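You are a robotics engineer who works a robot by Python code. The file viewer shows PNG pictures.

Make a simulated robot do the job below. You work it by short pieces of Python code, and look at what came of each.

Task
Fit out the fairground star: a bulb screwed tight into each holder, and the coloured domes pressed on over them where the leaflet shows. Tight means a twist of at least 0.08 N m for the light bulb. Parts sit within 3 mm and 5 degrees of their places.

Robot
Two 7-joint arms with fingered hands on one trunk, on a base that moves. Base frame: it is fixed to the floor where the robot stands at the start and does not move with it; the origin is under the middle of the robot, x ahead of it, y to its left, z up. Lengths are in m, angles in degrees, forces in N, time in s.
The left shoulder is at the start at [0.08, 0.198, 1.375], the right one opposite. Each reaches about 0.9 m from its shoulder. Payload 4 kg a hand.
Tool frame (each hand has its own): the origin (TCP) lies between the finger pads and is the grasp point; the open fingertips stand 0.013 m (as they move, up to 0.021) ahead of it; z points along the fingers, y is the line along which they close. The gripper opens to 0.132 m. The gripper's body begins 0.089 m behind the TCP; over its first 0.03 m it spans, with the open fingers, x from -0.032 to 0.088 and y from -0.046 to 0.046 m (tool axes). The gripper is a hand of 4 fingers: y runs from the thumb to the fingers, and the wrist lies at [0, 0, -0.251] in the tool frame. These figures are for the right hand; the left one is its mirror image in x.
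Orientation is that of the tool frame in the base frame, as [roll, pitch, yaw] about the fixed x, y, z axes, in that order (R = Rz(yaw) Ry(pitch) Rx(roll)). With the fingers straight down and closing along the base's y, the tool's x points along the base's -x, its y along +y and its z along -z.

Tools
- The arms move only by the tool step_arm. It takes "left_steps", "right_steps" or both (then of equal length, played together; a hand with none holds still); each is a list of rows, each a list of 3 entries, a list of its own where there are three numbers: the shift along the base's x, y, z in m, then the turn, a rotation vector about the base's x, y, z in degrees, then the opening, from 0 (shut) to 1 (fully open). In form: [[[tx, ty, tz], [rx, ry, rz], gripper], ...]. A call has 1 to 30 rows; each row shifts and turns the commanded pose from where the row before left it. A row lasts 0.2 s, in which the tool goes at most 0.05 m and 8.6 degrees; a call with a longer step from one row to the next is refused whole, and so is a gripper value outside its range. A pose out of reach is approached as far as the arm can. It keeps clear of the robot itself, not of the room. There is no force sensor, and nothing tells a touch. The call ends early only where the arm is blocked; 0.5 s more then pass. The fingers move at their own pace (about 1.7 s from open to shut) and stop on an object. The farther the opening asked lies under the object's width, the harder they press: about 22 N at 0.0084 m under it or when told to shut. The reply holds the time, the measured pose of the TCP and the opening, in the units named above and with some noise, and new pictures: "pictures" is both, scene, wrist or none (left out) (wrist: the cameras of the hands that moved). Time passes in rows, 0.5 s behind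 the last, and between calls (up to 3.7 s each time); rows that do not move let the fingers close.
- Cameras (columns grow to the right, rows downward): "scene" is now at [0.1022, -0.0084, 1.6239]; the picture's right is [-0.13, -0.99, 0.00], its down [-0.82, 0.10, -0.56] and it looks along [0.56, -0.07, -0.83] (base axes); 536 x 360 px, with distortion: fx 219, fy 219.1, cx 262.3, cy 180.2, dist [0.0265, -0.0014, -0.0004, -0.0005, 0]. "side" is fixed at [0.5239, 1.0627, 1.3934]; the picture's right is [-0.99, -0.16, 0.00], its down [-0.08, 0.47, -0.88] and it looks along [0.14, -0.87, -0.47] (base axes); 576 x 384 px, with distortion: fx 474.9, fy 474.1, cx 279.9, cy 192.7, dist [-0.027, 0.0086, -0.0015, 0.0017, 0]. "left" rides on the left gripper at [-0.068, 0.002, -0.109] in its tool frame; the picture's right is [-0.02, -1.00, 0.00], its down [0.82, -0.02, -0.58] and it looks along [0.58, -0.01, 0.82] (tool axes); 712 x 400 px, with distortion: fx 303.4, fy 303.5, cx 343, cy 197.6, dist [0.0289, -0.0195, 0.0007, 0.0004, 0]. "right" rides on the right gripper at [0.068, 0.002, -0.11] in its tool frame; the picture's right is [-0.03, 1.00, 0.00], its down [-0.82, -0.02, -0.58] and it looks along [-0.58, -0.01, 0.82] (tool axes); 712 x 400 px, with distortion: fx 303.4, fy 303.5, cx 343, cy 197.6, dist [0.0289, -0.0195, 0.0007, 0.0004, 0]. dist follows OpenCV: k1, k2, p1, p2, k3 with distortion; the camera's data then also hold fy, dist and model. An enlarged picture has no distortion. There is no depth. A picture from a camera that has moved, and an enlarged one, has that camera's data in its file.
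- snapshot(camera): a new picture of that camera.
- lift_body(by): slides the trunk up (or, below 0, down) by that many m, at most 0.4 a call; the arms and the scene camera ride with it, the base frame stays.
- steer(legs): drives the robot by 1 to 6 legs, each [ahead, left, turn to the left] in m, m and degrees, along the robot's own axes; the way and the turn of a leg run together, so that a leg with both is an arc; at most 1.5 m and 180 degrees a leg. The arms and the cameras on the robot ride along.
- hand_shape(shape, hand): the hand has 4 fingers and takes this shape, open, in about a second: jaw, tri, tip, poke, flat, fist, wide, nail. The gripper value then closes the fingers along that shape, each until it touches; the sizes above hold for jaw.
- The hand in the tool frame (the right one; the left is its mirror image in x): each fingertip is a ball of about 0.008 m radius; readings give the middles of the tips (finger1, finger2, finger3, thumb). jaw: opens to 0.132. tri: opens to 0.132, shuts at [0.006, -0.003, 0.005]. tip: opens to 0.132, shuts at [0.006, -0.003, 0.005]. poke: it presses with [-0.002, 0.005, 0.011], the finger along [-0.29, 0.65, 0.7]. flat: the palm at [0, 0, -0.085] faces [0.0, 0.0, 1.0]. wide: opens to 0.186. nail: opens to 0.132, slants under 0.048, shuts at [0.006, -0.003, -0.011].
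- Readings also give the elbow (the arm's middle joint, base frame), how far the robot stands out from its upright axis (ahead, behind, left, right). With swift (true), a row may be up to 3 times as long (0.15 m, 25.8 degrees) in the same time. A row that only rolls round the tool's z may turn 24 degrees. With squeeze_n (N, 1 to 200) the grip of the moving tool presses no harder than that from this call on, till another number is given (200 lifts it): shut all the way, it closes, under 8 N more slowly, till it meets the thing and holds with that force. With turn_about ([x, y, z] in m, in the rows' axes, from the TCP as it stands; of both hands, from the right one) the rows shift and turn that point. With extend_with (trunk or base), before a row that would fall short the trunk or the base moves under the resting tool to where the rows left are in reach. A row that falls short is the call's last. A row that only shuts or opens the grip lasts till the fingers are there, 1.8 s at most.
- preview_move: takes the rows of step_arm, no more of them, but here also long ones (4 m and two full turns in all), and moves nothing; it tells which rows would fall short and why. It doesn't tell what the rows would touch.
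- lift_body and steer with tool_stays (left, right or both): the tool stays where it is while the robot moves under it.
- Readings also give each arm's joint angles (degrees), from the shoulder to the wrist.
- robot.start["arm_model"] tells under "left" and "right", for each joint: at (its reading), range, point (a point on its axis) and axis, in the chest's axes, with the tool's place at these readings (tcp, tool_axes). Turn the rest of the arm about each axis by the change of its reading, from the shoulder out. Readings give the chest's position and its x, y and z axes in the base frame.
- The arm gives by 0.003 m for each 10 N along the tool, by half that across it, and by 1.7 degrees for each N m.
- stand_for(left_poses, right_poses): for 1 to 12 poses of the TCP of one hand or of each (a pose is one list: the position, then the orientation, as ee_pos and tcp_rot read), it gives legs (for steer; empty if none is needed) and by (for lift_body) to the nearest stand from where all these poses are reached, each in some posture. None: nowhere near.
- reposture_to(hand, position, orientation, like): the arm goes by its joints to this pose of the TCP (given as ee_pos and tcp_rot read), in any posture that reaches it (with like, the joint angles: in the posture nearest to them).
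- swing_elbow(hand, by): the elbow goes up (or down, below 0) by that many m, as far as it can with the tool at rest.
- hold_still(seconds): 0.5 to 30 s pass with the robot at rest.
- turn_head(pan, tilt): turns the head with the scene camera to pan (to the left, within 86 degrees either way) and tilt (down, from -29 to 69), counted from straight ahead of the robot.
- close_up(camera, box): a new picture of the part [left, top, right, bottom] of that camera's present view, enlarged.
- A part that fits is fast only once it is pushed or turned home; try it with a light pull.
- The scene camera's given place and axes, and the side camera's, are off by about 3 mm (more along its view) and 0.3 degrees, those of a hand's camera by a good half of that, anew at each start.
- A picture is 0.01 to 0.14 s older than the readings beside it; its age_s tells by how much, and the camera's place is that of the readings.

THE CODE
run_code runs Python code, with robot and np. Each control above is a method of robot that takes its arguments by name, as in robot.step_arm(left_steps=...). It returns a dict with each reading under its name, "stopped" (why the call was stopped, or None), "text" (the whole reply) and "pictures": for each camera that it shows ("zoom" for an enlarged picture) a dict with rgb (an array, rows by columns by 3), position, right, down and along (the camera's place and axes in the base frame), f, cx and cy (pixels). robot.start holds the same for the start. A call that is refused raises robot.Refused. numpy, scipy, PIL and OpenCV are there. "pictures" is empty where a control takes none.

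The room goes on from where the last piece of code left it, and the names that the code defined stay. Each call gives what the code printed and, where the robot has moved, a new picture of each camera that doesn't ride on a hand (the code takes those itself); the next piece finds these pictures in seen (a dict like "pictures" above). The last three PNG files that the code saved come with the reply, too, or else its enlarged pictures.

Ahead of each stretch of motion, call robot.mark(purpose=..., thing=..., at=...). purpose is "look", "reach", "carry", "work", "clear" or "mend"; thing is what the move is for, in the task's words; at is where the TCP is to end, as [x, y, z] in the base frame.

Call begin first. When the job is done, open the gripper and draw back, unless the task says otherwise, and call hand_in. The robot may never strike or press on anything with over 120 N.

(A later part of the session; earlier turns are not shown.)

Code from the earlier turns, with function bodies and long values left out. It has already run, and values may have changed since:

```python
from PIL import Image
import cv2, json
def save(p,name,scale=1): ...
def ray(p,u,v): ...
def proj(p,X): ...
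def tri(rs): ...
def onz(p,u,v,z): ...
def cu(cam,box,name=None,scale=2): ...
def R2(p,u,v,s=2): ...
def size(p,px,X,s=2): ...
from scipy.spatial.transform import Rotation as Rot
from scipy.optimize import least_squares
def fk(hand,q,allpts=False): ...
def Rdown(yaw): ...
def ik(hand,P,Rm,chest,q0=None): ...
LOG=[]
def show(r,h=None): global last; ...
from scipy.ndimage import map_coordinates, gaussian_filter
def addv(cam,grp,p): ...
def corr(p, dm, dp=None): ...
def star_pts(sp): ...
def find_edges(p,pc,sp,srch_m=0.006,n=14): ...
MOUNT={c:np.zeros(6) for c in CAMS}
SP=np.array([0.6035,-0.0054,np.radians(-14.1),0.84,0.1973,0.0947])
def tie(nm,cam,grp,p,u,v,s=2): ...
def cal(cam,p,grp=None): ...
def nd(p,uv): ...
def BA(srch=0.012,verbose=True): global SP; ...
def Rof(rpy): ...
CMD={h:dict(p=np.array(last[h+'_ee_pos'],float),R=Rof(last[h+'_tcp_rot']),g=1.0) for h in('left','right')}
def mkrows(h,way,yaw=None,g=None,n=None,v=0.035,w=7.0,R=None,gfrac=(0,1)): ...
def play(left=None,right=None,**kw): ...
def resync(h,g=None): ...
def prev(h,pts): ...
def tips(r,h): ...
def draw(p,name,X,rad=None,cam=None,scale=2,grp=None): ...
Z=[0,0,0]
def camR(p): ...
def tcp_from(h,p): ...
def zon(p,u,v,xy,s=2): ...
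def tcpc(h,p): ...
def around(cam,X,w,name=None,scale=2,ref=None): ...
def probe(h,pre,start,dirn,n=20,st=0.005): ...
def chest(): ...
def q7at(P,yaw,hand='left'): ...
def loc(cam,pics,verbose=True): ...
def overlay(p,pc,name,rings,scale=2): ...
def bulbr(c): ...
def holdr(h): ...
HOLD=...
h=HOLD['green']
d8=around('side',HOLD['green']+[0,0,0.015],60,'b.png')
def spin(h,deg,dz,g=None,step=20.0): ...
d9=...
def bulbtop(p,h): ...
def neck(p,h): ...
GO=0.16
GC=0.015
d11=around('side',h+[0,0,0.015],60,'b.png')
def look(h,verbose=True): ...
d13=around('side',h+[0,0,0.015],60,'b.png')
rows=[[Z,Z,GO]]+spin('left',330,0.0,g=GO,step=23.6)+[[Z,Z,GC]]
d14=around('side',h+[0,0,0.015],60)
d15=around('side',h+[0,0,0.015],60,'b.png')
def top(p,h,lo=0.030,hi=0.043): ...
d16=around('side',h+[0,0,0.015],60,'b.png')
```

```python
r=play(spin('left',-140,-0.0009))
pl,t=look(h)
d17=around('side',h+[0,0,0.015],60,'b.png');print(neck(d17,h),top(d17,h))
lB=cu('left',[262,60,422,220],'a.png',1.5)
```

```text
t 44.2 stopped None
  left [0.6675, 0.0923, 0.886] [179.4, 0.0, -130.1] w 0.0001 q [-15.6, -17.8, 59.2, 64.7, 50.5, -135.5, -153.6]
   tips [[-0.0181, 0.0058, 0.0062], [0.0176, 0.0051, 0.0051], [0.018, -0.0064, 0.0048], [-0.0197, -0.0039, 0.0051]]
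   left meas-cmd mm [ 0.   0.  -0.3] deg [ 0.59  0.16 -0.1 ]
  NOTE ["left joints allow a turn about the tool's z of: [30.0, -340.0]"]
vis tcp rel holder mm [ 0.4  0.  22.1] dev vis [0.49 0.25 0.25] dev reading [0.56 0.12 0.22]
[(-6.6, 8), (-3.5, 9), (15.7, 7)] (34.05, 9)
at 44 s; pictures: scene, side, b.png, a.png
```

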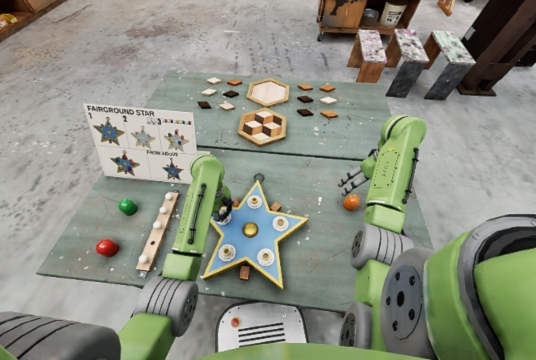

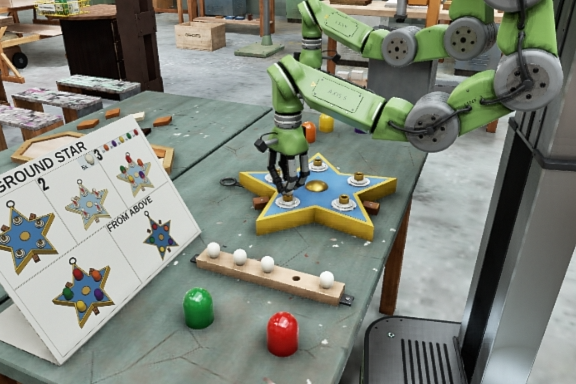

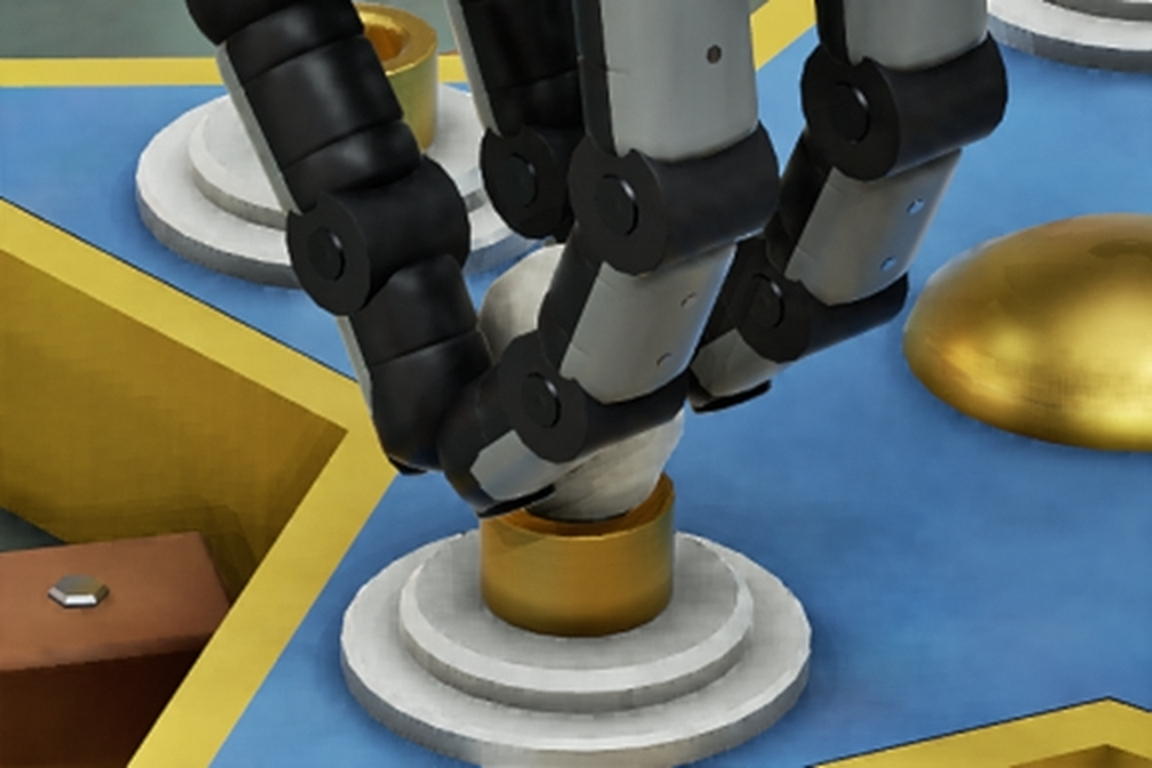

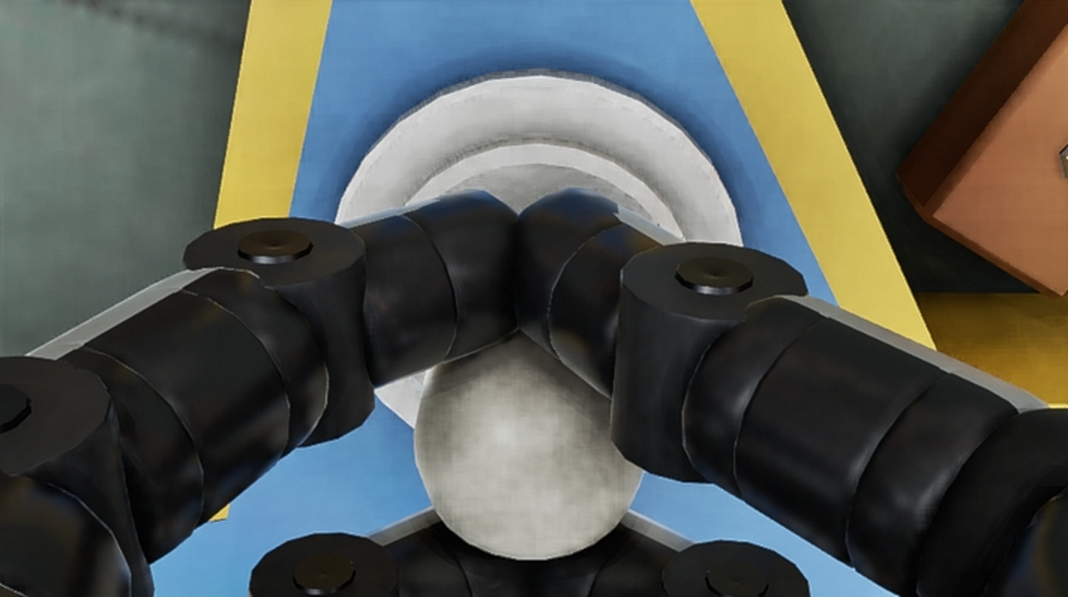

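```python
rows=[[Z,Z,GO]]+spin('left',320,0.0,g=GO,step=23.6)+[[Z,Z,GC]]
r=play(rows);pl,t=look(h)
d18=around('side',h+[0,0,0.015],60);print(neck(d18,h),top(d18,h));lB0=cu('left',[262,60,422,220],'c.png',1.5)
r=play(spin('left',-180,-0.0009))
pl,t=look(h)
d19=around('side',h+[0,0,0.015],60,'b.png');print(neck(d19,h),top(d19,h))
lB=cu('left',[262,60,422,220],'a.png',1.5)
```

```text
t 49.7 stopped None
  left [0.6674, 0.0928, 0.8865] [-179.8, -0.4, -169.7] w 0.0001 q [-15.3, -30.5, 96.5, 24.9, 36.3, -111.0, 151.7]
   tips [[-0.0184, 0.0075, 0.0063], [0.0179, 0.0057, 0.0056], [0.0179, -0.0072, 0.0062], [-0.0187, -0.0066, 0.0055]]
   left meas-cmd mm [-0.1  0.5  0.2] deg [-0.07  0.06  0.3 ]
  NOTE ["left joints allow a turn about the tool's z of: [350.0, -20.0]"]
vis tcp rel holder mm [ 0.   0.2 22.5] dev vis [0.06 0.12 0.35] dev reading [-0.03 -0.01  0.32]
[(-6.55, 24), (-3.55, 14)] (33.5, 7)
t 52.2 stopped None
  left [0.6671, 0.0936, 0.8847] [180.0, 0.3, 10.3] w 0.0001 q [-15.2, -25.9, 78.2, 46.9, 43.1, -123.3, -21.5]
   tips [[-0.018, 0.0072, 0.0055], [0.0179, 0.0026, 0.0044], [0.0188, -0.0077, 0.0053], [-0.0189, -0.0038, 0.0045]]
   left meas-cmd mm [-0.4  1.3 -0.7] deg [ 0.15 -0.    0.3 ]
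  NOTE ["left joints allow a turn about the tool's z of: [170.0, -200.0]"]
vis tcp rel holder mm [-0.7  1.6 21.9] dev vis [0.06 0.02 0.36] dev reading [0.08 0.04 0.37]
[(-6.55, 23), (-4.5, 8), (-1.7, 6)] (33.25, 22)
at 52 s; pictures: scene, side, c.png, b.png, a.png
```

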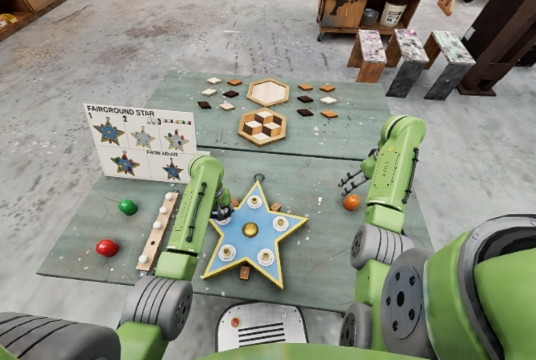

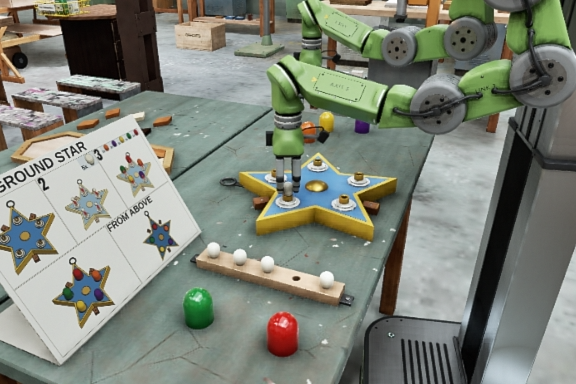

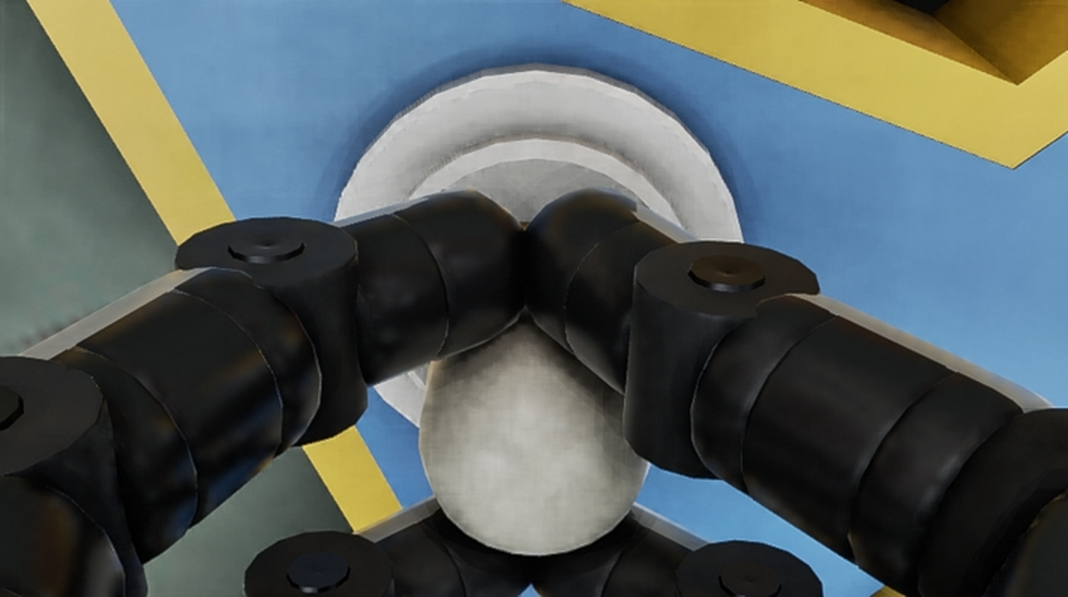

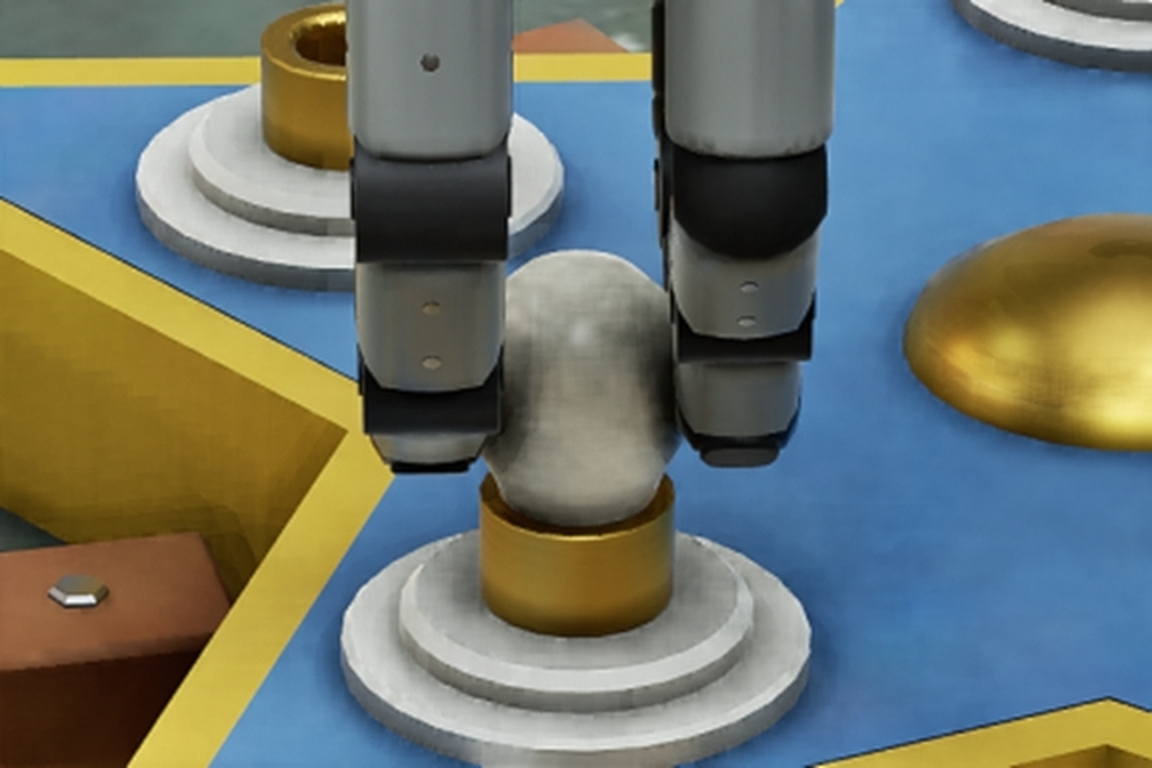

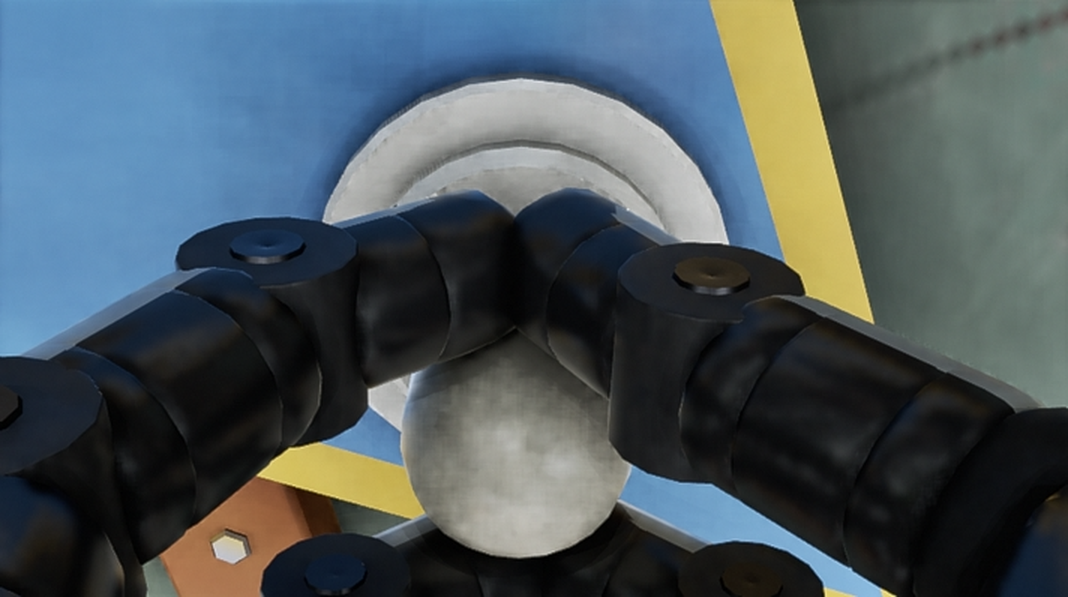

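```python
def yawfine():
    pics=[cu('left',b) for b in([0,0,300,170],[410,0,712,170],[410,150,712,320],[0,150,300,320])]+[robot.snapshot(camera='left')['pictures']['left']]
    d=loc('left',pics);q=corr(pics[-1],np.zeros(6),d);Rt=tcp_from('left',q)[1]
    dev=np.degrees((Rt*CMD['left']['R'].inv()).as_rotvec());print('fine dev',np.round(dev,3),'pos',np.round((tcpc('left',q)-h)*1000,2));return pics
before=yawfine()
robot.mark(purpose='clear',thing='light bulb',at=[float(h[0]),float(h[1]),0.93])
r=play([[Z,Z,0.2]])
after=yawfine()
d20=around('side',h+[0,0,0.015],60,'b.png');print(neck(d20,h),top(d20,h))
save(after[-1],'a.png',1.5)
```

```text
loc left n 46 rms mm 0.04 [ 0.37  0.13 -1.58] [-0.03 -0.03  0.  ]
fine dev [0.057 0.01  0.345] pos [-0.79  1.52 21.88]
t 53.2 stopped None
  left [0.6669, 0.0934, 0.8846] [180.0, 0.3, 10.4] w 0.0263 q [-15.3, -25.9, 78.2, 46.8, 43.1, -123.3, -21.3]
   tips [[-0.0177, 0.0218, 0.0051], [0.0178, 0.0218, 0.0053], [0.0179, -0.0212, 0.0048], [-0.0189, -0.0203, 0.0045]]
   left meas-cmd mm [-0.6  1.1 -0.8] deg [ 0.15 -0.    0.4 ]
  NOTE ["left joints allow a turn about the tool's z of: [170.0, -200.0]"]
loc left n 42 rms mm 0.04 [ 1.88  0.5  -0.79] [-0.03  0.02  0.02]
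fine dev [0.026 0.025 0.505] pos [-1.12  1.98 21.41]
[(-6.55, 23), (-4.5, 5), (-1.65, 5)] (33.25, 9)
at 53 s; pictures: scene, side, b.png, a.png
```

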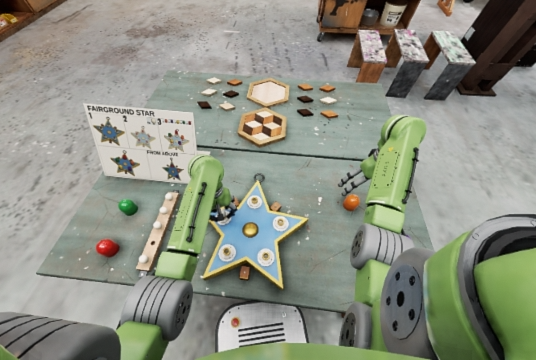

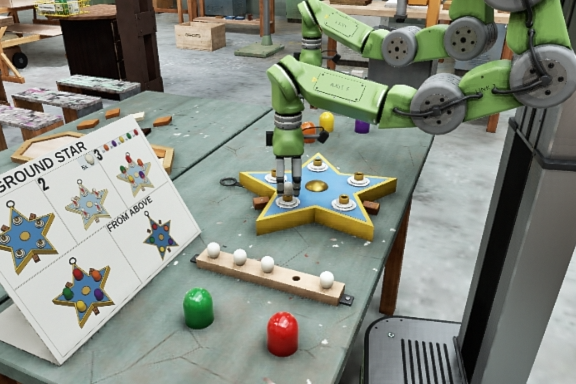

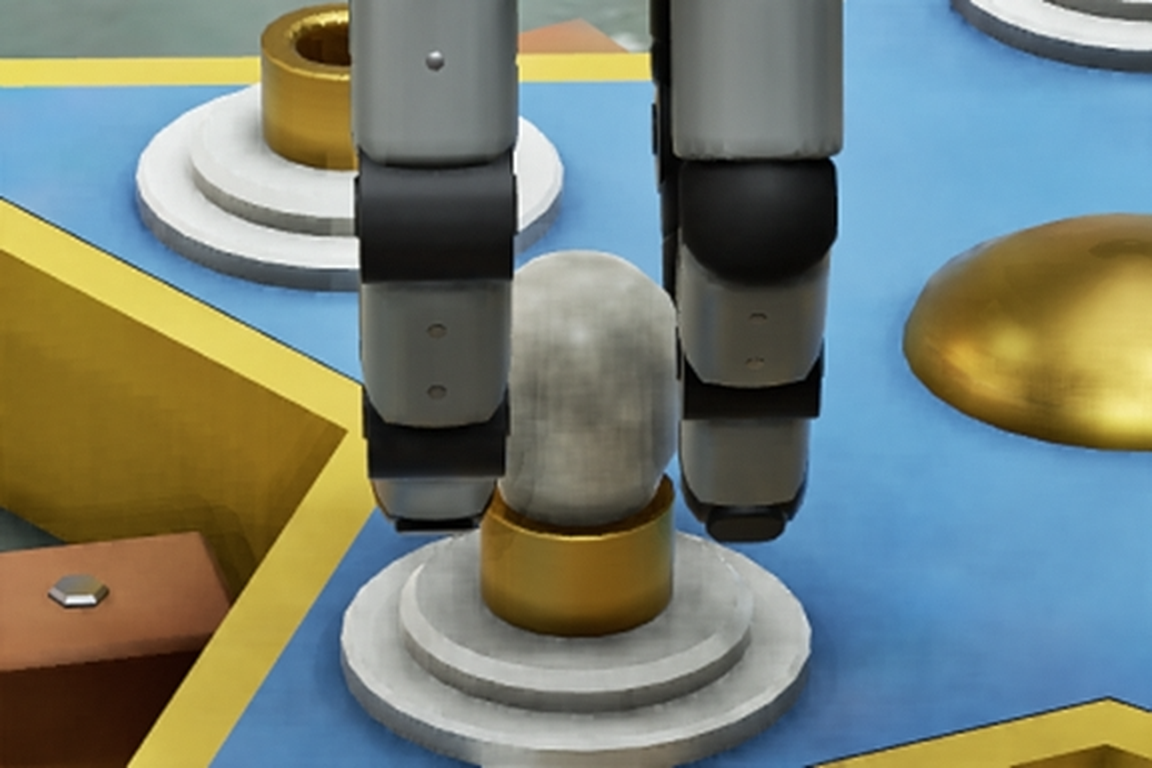

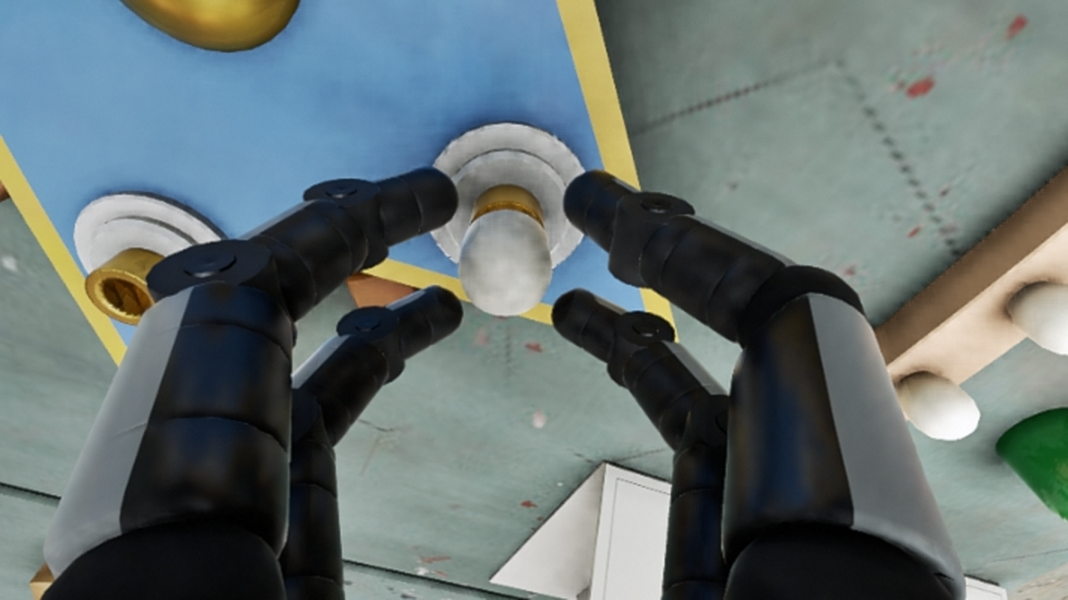

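```python
from matplotlib.path import Path as MP
```

```text
Traceback (most recent call last):
  File "code35", line 2, in <module>
    from matplotlib.path import Path as MP
ModuleNotFoundError: No module named 'matplotlib'
at 53 s; pictures: none, as the robot has not moved
```

```python
def relmotion(A,Bp,d0=None,show_=None):
    d0=loc('left',A,False) if d0 is None else d0
    X=[];Dd=[];ref=None
    poly=star_pts([*SP[:4],0.235,0.115])[:,:2].astype(np.float32)
    vis=[]
    for a,b in zip(A,Bp):
        if a.get('dist') is not None: continue
        ga=cv2.cvtColor(np.asarray(a['rgb']).astype(np.uint8),cv2.COLOR_RGB2GRAY);gb=cv2.cvtColor(np.asarray(b['rgb']).astype(np.uint8),cv2.COLOR_RGB2GRAY)
        ga=cv2.GaussianBlur(ga,(0,0),1.2);gb=cv2.GaussianBlur(gb,(0,0),1.2)
        def msk(p):
            c=np.asarray(p['rgb'],float);c=gaussian_filter(c,(3,3,0));return ((c.max(2)>75)).astype(np.uint8)
        m=cv2.erode(msk(a)&msk(b),np.ones((45,45),np.uint8))
        pts=cv2.goodFeaturesToTrack(ga,80,0.02,14,mask=m,blockSize=11)
        if pts is None: continue
        def hp(g): 
            g=g.astype(float);x=g/gaussian_filter(g,14);return np.clip(128+250*(x-1),0,255).astype(np.uint8)
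        p2,st,er=cv2.calcOpticalFlowPyrLK(hp(ga),hp(gb),pts,None,winSize=(31,31),maxLevel=2)
        qa=corr(a,MOUNT['left'],d0);im=np.asarray(a['rgb']).astype(np.uint8).copy()
        for u,v,s in zip(pts[:,0],p2[:,0],st[:,0]):
            if not s: continue
            P=onz(qa,u[0],u[1],SP[3]);ins=cv2.pointPolygonTest(poly,(float(P[0]),float(P[1])),False)>0
            if not ins: P=onz(qa,u[0],u[1],0.8023)
            X.append(P);Dd.append((nd(a,[u])[0],nd(b,[v])[0]));cv2.arrowedLine(im,tuple(u.astype(int).tolist()),tuple((u+(v-u)*8).astype(int).tolist()),(255,0,0),1)
        vis.append(im);ref=qa
    X=np.array(X);Dd=np.array(Dd);R0=camR(ref);c0=ref['position']
    def f(x):
        Rn=Rot.from_rotvec(x[3:]).as_matrix()@R0;v=(X-c0-x[:3])@Rn;v/=np.linalg.norm(v,axis=1)[:,None]
        return ((v-Dd[:,1])[:,:2]/0.0004).ravel()
    s=least_squares(f,np.zeros(6),loss='cauchy',x_scale=0.001);C=np.linalg.inv(s.jac.T@s.jac)
    print('n',len(X),'shift mm',np.round(s.x[:3]*1000,2),'rot deg',np.round(np.degrees(s.x[3:]),3),'sd',np.round(np.degrees(np.sqrt(np.diag(C))[3:]),3),'med res',np.median(np.abs(s.fun)))
    if show_: Image.fromarray(np.vstack([np.hstack(vis[:2]),np.hstack(vis[2:4][::-1])])).save(show_)
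    return s.x
relmotion(before,after,show_='a.png')
for L in LOG[-12:]: print(L['t'],L['left_tcp_rot'],L['left_fingertips'])
```

```text
n 154 shift mm [-0.16  0.09 -0.22] rot deg [0.049 0.084 0.115] sd [0.013 0.031 0.007] med res 0.33049583775188185
19.8 [179.9, 0.5, 10.0] [[-0.0178, 0.006, 0.0043], [0.0182, 0.0047, 0.0052], [0.0177, -0.0061, 0.0049], [-0.0186, -0.0052, 0.0047]]
22.1 [179.5, -0.4, -140.1] [[-0.0179, 0.0062, 0.006], [0.0182, 0.0047, 0.0052], [0.018, -0.0062, 0.0064], [-0.0186, -0.0052, 0.0047]]
27.9 [179.9, -0.4, -169.9] [[-0.0183, 0.0051, 0.0033], [0.0182, 0.0047, 0.0052], [0.0175, -0.0067, 0.0051], [-0.0171, -0.0071, 0.0052]]
30.4 [179.9, 0.7, 24.9] [[-0.018, 0.0049, 0.0051], [0.0182, 0.004, 0.0052], [0.0175, -0.0067, 0.0051], [-0.0187, -0.0057, 0.0045]]
32.8 [179.7, -0.2, -139.8] [[-0.018, 0.0049, 0.0051], [0.018, 0.0032, 0.0052], [0.0175, -0.0067, 0.0051], [-0.0187, -0.0057, 0.0045]]
38.3 [-179.8, -0.5, -169.7] [[-0.0177, 0.0059, 0.0063], [0.0182, 0.0062, 0.0052], [0.018, -0.0064, 0.0048], [-0.0188, -0.0055, 0.0044]]
40.0 [-179.9, 0.1, 99.8] [[-0.0177, 0.0059, 0.0063], [0.0176, 0.0051, 0.0051], [0.018, -0.0064, 0.0048], [-0.0197, -0.0039, 0.0051]]
42.2 [179.6, 0.5, 10.1] [[-0.0178, 0.0069, 0.006], [0.0176, 0.0051, 0.0051], [0.018, -0.0064, 0.0048], [-0.0197, -0.0039, 0.0051]]
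44.2 [179.4, 0.0, -130.1] [[-0.0181, 0.0058, 0.0062], [0.0176, 0.0051, 0.0051], [0.018, -0.0064, 0.0048], [-0.0197, -0.0039, 0.0051]]
49.7 [-179.8, -0.4, -169.7] [[-0.0184, 0.0075, 0.0063], [0.0179, 0.0057, 0.0056], [0.0179, -0.0072, 0.0062], [-0.0187, -0.0066, 0.0055]]
52.2 [180.0, 0.3, 10.3] [[-0.018, 0.0072, 0.0055], [0.0179, 0.0026, 0.0044], [0.0188, -0.0077, 0.0053], [-0.0189, -0.0038, 0.0045]]
53.2 [180.0, 0.3, 10.4] [[-0.0177, 0.0218, 0.0051], [0.0178, 0.0218, 0.0053], [0.0179, -0.0212, 0.0048], [-0.0189, -0.0203, 0.0045]]
at 53 s; pictures: a.png
```

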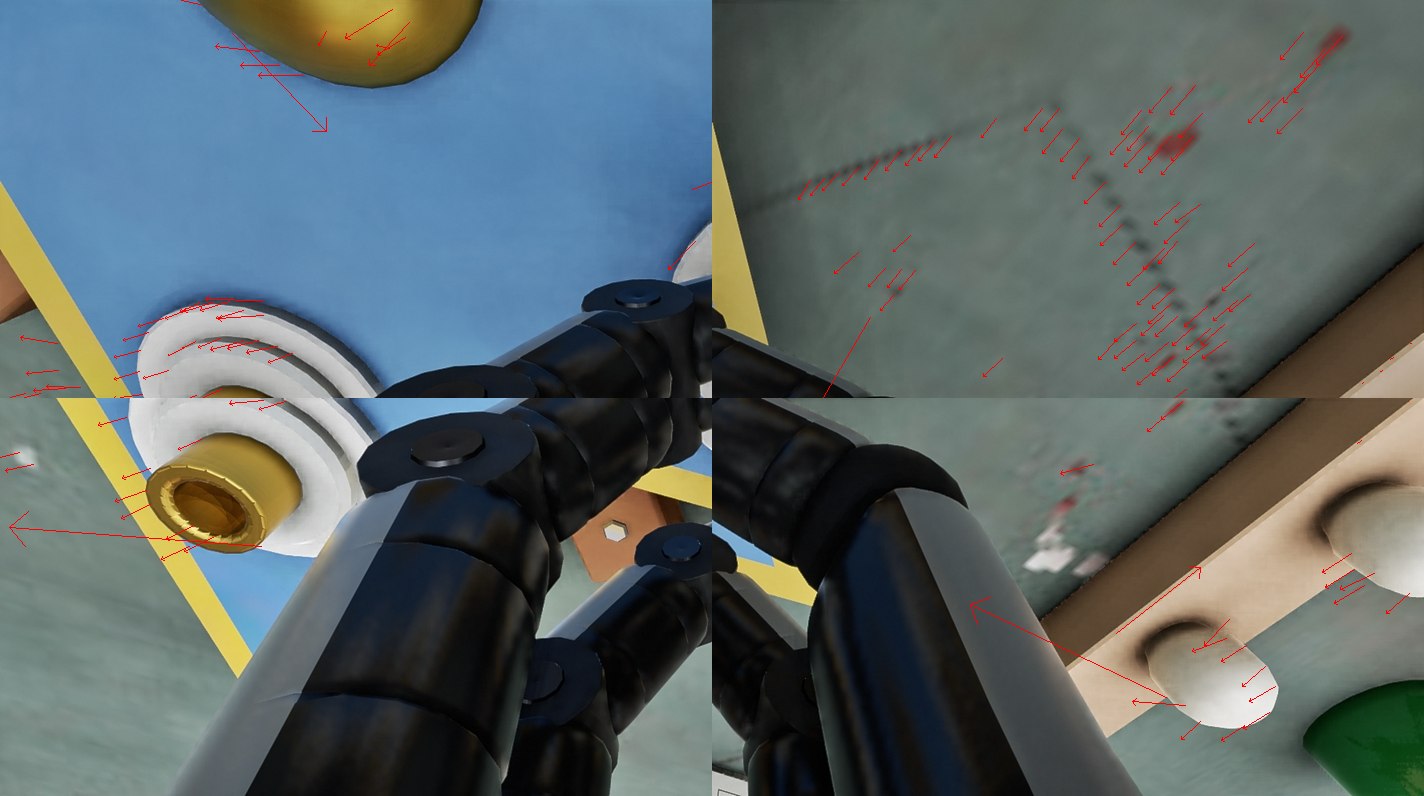

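```python
robot.mark(purpose='work',thing='light bulb',at=[float(h[0]),float(h[1]),0.884])
def tiles(): return [cu('left',b) for b in([0,0,300,170],[410,0,712,170],[410,150,712,320],[0,150,300,320])]+[robot.snapshot(camera='left')['pictures']['left']]
r=play([[[0.0004,-0.0009,0.001],Z,0.1],[Z,Z,0.0]],squeeze_n=20)
A0=tiles();dA=around('side',h+[0,0,0.015],60,'a.png')
r=play([[[0,0,-0.002],Z,0.0],[[0,0,-0.002],Z,0.0]])
A1=tiles();dB=around('side',h+[0,0,0.015],60,'b.png')
relmotion(A0,A1);print(top(dA,h),top(dB,h))
lB=cu('left',[262,60,422,220],'c.png',1.5)
```

```text
t 54.8 stopped None
  left [0.6652, 0.0923, 0.8856] [179.9, 0.4, 10.3] w 0.0001 q [-15.4, -25.8, 78.3, 46.7, 43.2, -123.4, -21.1]
   tips [[-0.0187, 0.006, 0.0051], [0.0178, 0.0055, 0.0048], [0.0186, -0.0062, 0.0054], [-0.0189, -0.0052, 0.0064]]
   left meas-cmd mm [-2.7  0.9 -0.8] deg [0.03 0.08 0.3 ]
  NOTE ["left joints allow a turn about the tool's z of: [170.0, -200.0]"]
t 55.7 stopped None
  left [0.6662, 0.0921, 0.8849] [179.8, 0.3, 10.4] w 0.0001 q [-15.4, -25.5, 77.9, 46.6, 42.9, -123.0, -21.4]
   tips [[-0.0187, 0.006, 0.0051], [0.0184, 0.0044, 0.004], [0.018, -0.0048, 0.0033], [-0.0197, -0.004, 0.005]]
   left meas-cmd mm [-1.7  0.7  2.5] deg [-0.05 -0.04  0.4 ]
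  NOTE ["left joints allow a turn about the tool's z of: [160.0, -200.0]"]
n 181 shift mm [ 0.32  0.31 -1.66] rot deg [-0.022 -0.027 -0.006] sd [0.012 0.028 0.007] med res 0.49108293062018193
(33.25, 19) (33.25, 21)
at 56 s; pictures: scene, side, a.png, b.png, c.png
```

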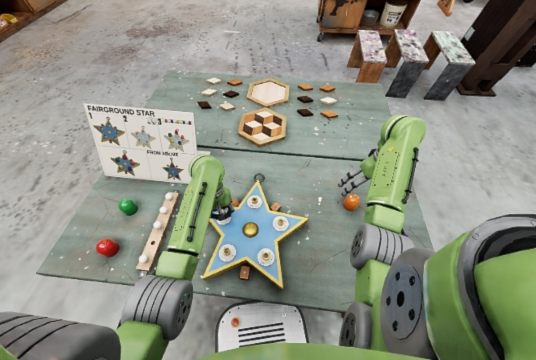

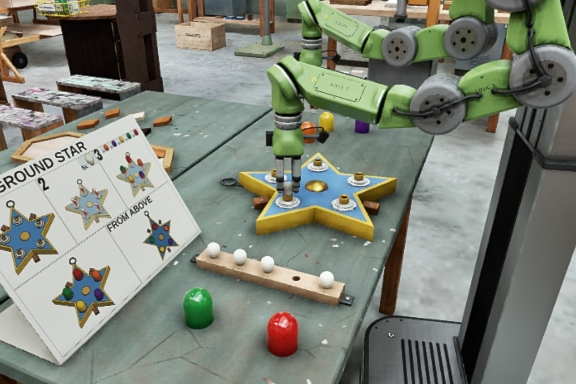

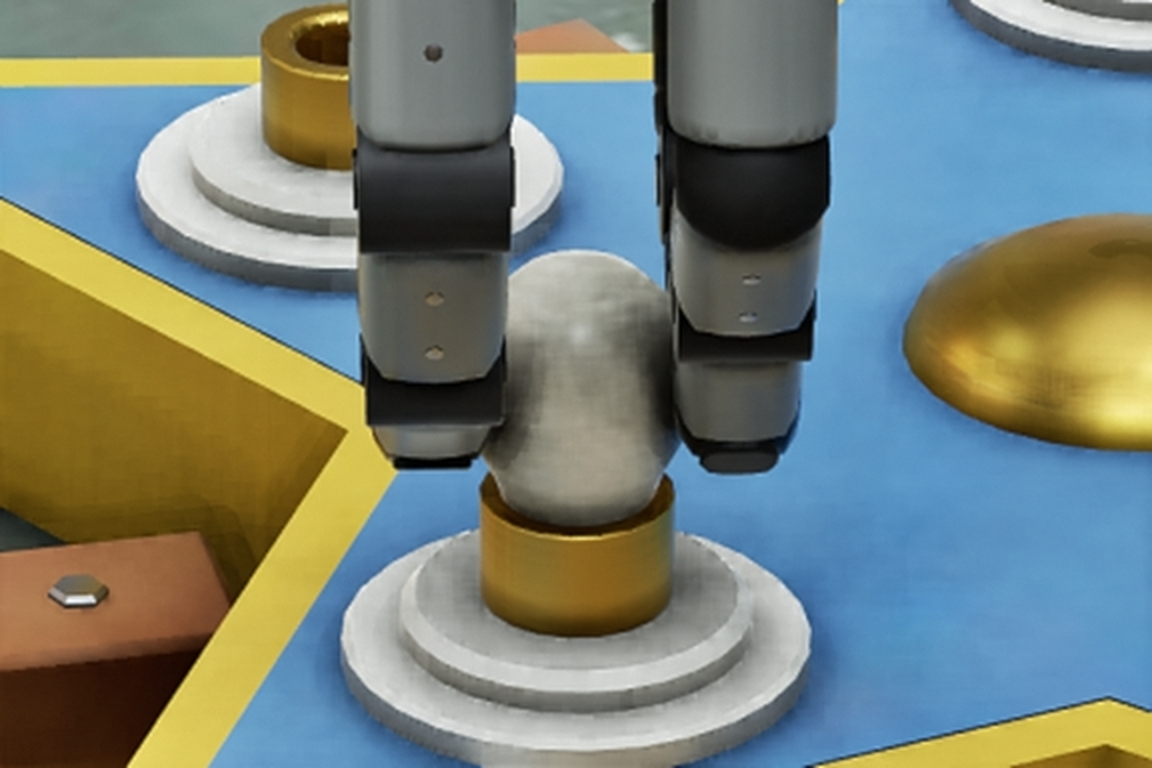

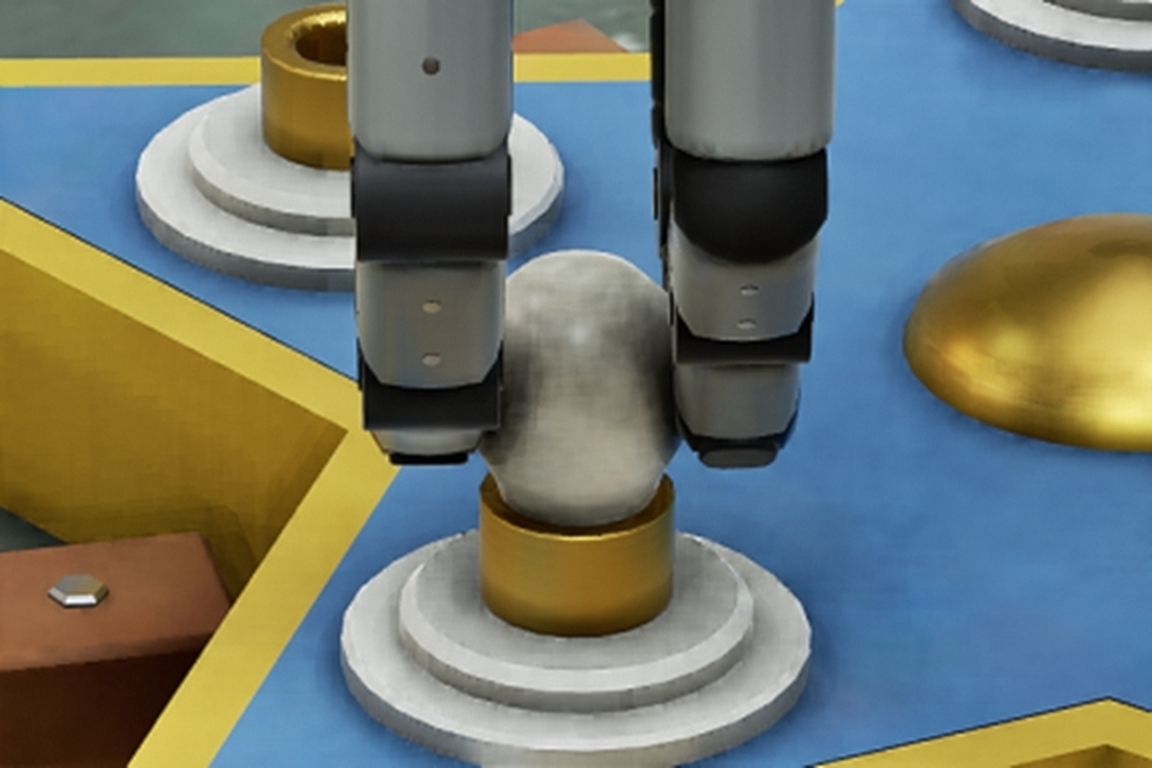

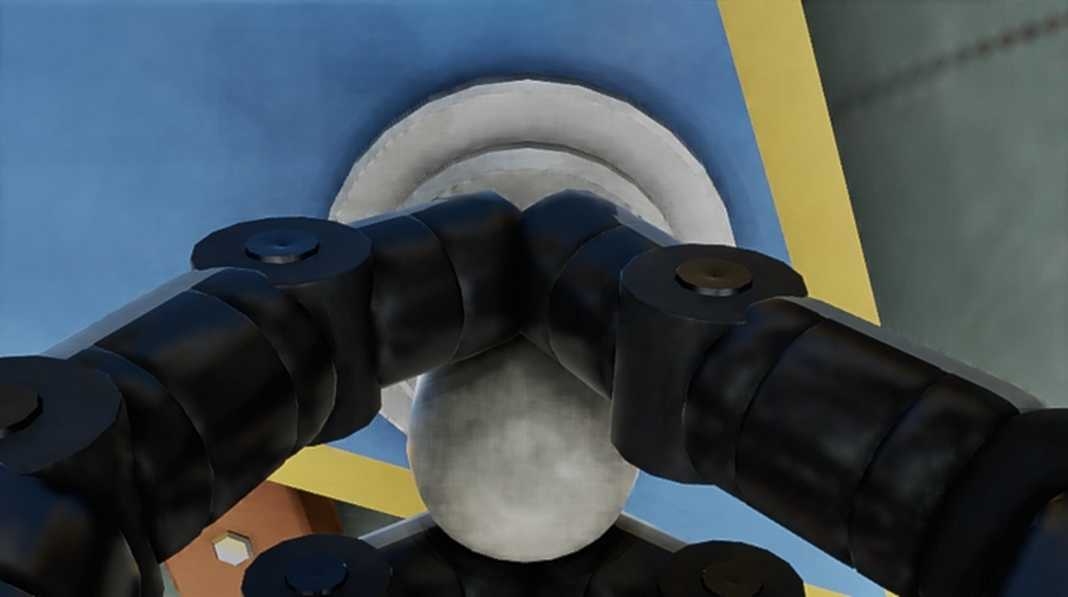

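```python
rows=[[[0,0,0.003],Z,0.0]]+spin('left',-45,0.0,step=15)
r=play(rows)
A2=tiles();dC=around('side',h+[0,0,0.015],60,'b.png');print(top(dC,h),neck(dC,h))
pl,t=look(h)
lB=cu('left',[262,60,422,220],'c.png',1.5)
```

```text
t 57.2 stopped None
  left [0.669, 0.0939, 0.8869] [179.5, 0.4, -34.8] w 0.0001 q [-15.3, -23.2, 72.5, 51.9, 45.4, -127.0, -64.1]
   tips [[-0.0187, 0.006, 0.0051], [0.0184, 0.0044, 0.004], [0.018, -0.0048, 0.0033], [-0.0197, -0.004, 0.005]]
   left meas-cmd mm [1.1 2.5 1.5] deg [0.02 0.31 0.2 ]
  NOTE ["left joints allow a turn about the tool's z of: [120.0, -240.0]"]
(31.35, 3) [(-6.55, 23), (-4.5, 7), (-3.1, 4), (-1.7, 5)]
vis tcp rel holder mm [ 0.6  1.1 21.7] dev vis [-0.    0.2   0.44] dev reading [0.06 0.29 0.43]
at 57 s; pictures: scene, side, b.png, c.png
```

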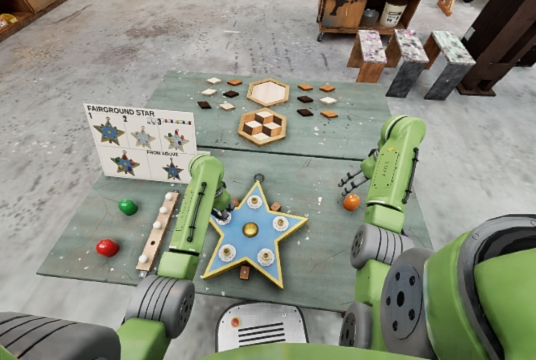

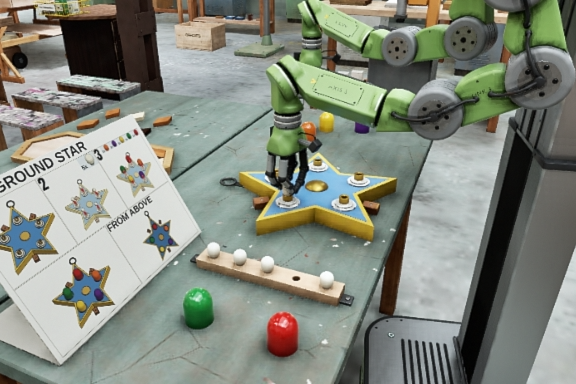

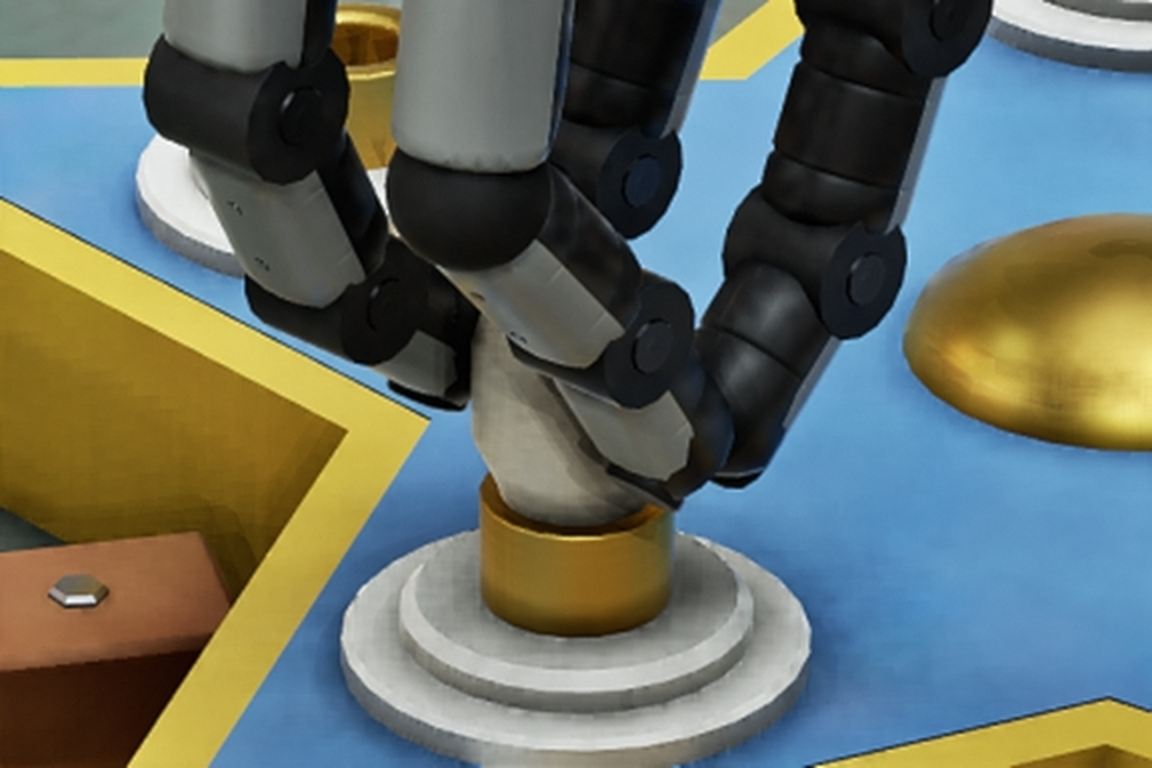

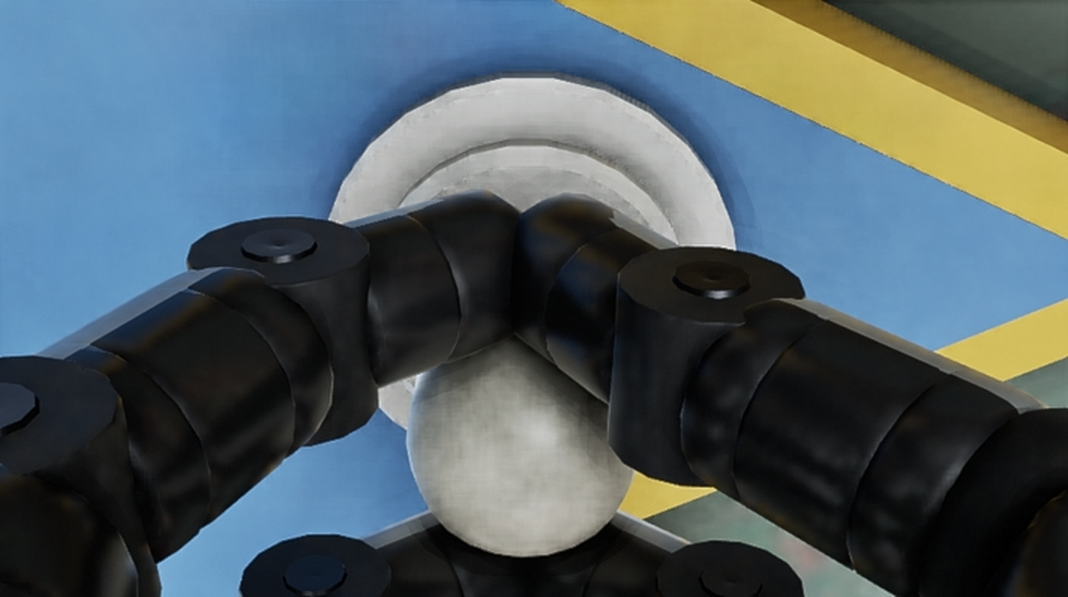

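```python
robot.mark(purpose='clear',thing='light bulb',at=[float(h[0]),float(h[1]),0.925])
r=play([[Z,Z,0.22]])
A3=tiles();relmotion(A2,A3)
dC=around('side',h+[0,0,0.015],60,'b.png');print(top(dC,h),neck(dC,h))
for k in HOLD: print(k,[ (y,int(q7at([*HOLD[k][:2],0.89],y)[6])) for y in(170,190)])
```

```text
t 58.1 stopped None
  left [0.6653, 0.0912, 0.886] [179.6, 0.4, -34.7] w 0.0274 q [-15.4, -23.6, 72.7, 52.1, 45.4, -127.0, -63.9]
   tips [[-0.0173, 0.0235, 0.0053], [0.0177, 0.0223, 0.0048], [0.018, -0.0222, 0.0048], [-0.0185, -0.0216, 0.0064]]
   left meas-cmd mm [-2.6 -0.2  0.6] deg [0.1  0.26 0.3 ]
  NOTE ["left joints allow a turn about the tool's z of: [120.0, -240.0]"]
n 84 shift mm [-0.43  0.09 -0.41] rot deg [0.046 0.051 0.14 ] sd [0.018 0.035 0.01 ] med res 0.876672593553415
(33.2, 33) [(-5.05, 6)]
red [(170, -204), (190, -185)]
green [(170, -208), (190, -190)]
yellow [(170, -195), (190, -177)]
purple [(170, -174), (190, -157)]
orange [(170, -186), (190, -167)]
at 58 s; pictures: scene, side, b.png
```

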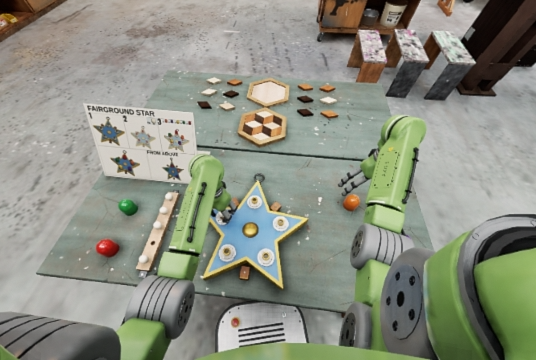

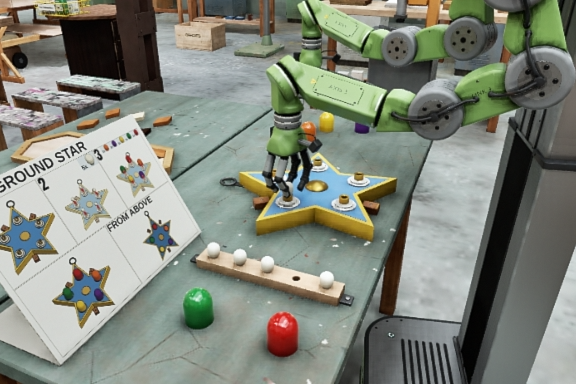

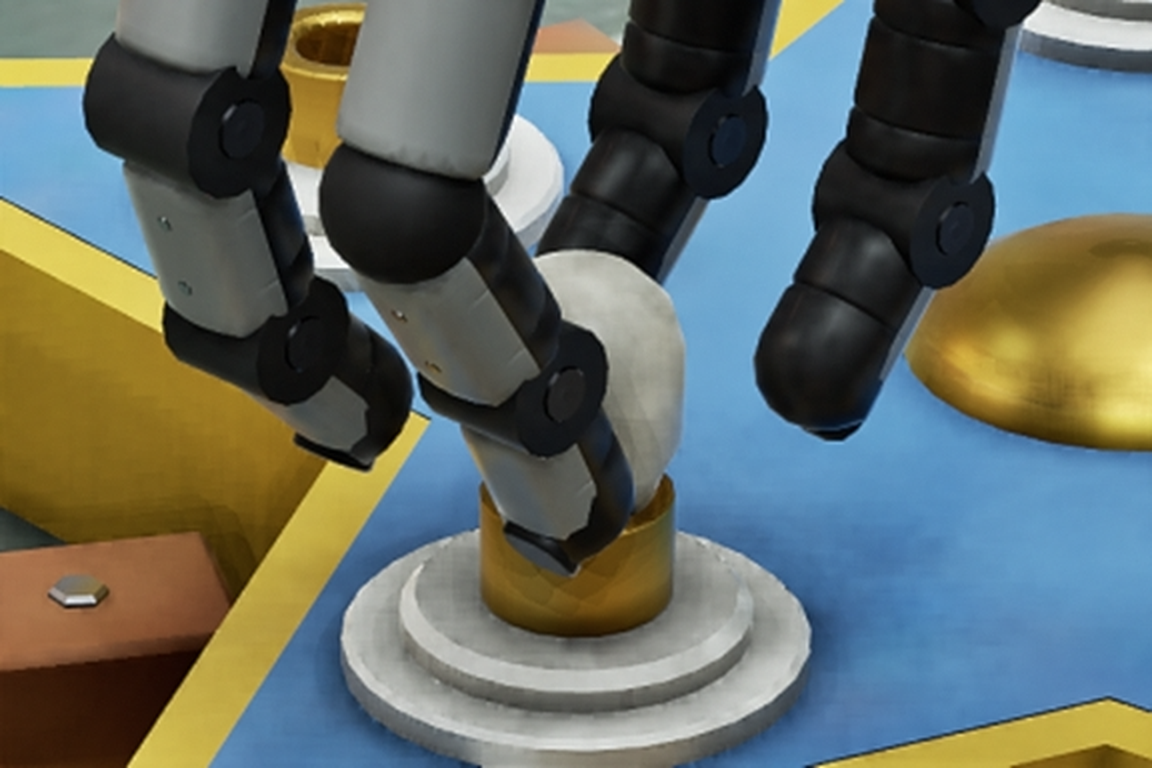

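```python
import os,glob
fs=sorted(glob.glob('*'));print(len(fs),fs[-12:])
ref=np.asarray(lB0['rgb']).astype(float)
cand=[]
for f in fs:
    if f.endswith('_zoom.png'):
        im=np.array(Image.open(f).convert('RGB')).astype(float)
        if im.shape==ref.shape and im[120:220,330:380].mean()<60 and im[270:340,330:380].mean()>90 and im[160:300,50:150].mean()<110: cand.append(f)
print(cand)
zb=cu('left',[297,130,377,220],'a.png',1.5)
def outline(im,c=(352,305),r0=55,r1=85):
    g=gaussian_filter(im.mean(2),0.8);ang=np.radians(np.arange(35,146,1.0));rs=np.arange(r0,r1,0.1);P=[]
    for a in ang:
        v=map_coordinates(g,[c[1]+rs*np.sin(a),c[0]+rs*np.cos(a)],order=3);i=np.argmin(np.gradient(v));P.append([c[0]+rs[i]*np.cos(a),c[1]+rs[i]*np.sin(a)])
    return np.array(P)
W=np.full((900,900,3),255,np.uint8)
for k,f in enumerate(cand[-11:]):
    im=np.array(Image.open(f).convert('RGB')).astype(float);P=outline(im)
    s=least_squares(lambda x:np.hypot(P[:,0]-x[0],P[:,1]-x[1])-x[2],[352,300,72],loss='cauchy',f_scale=0.5)
    a=np.degrees(np.arctan2(P[:,1]-s.x[1],P[:,0]-s.x[0]));e=s.fun
    cv2.polylines(W,[np.stack([(a-30)*7,50+78*k-np.clip(e,-1,1)*40],1).astype(np.int32)],False,(0,0,255),1);cv2.putText(W,f[:4],(830,50+78*k),0,.5,(0,0,0))
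for a in range(30,150,15): cv2.line(W,((a-30)*7,0),((a-30)*7,900),(200,200,200),1)
Image.fromarray(W).save('b.png')
```

```text
6 ['a.png', 'b.png', 'c.png', 'now.json', 'pics', 'printed.txt']
[]
at 58 s; pictures: a.png, b.png
```

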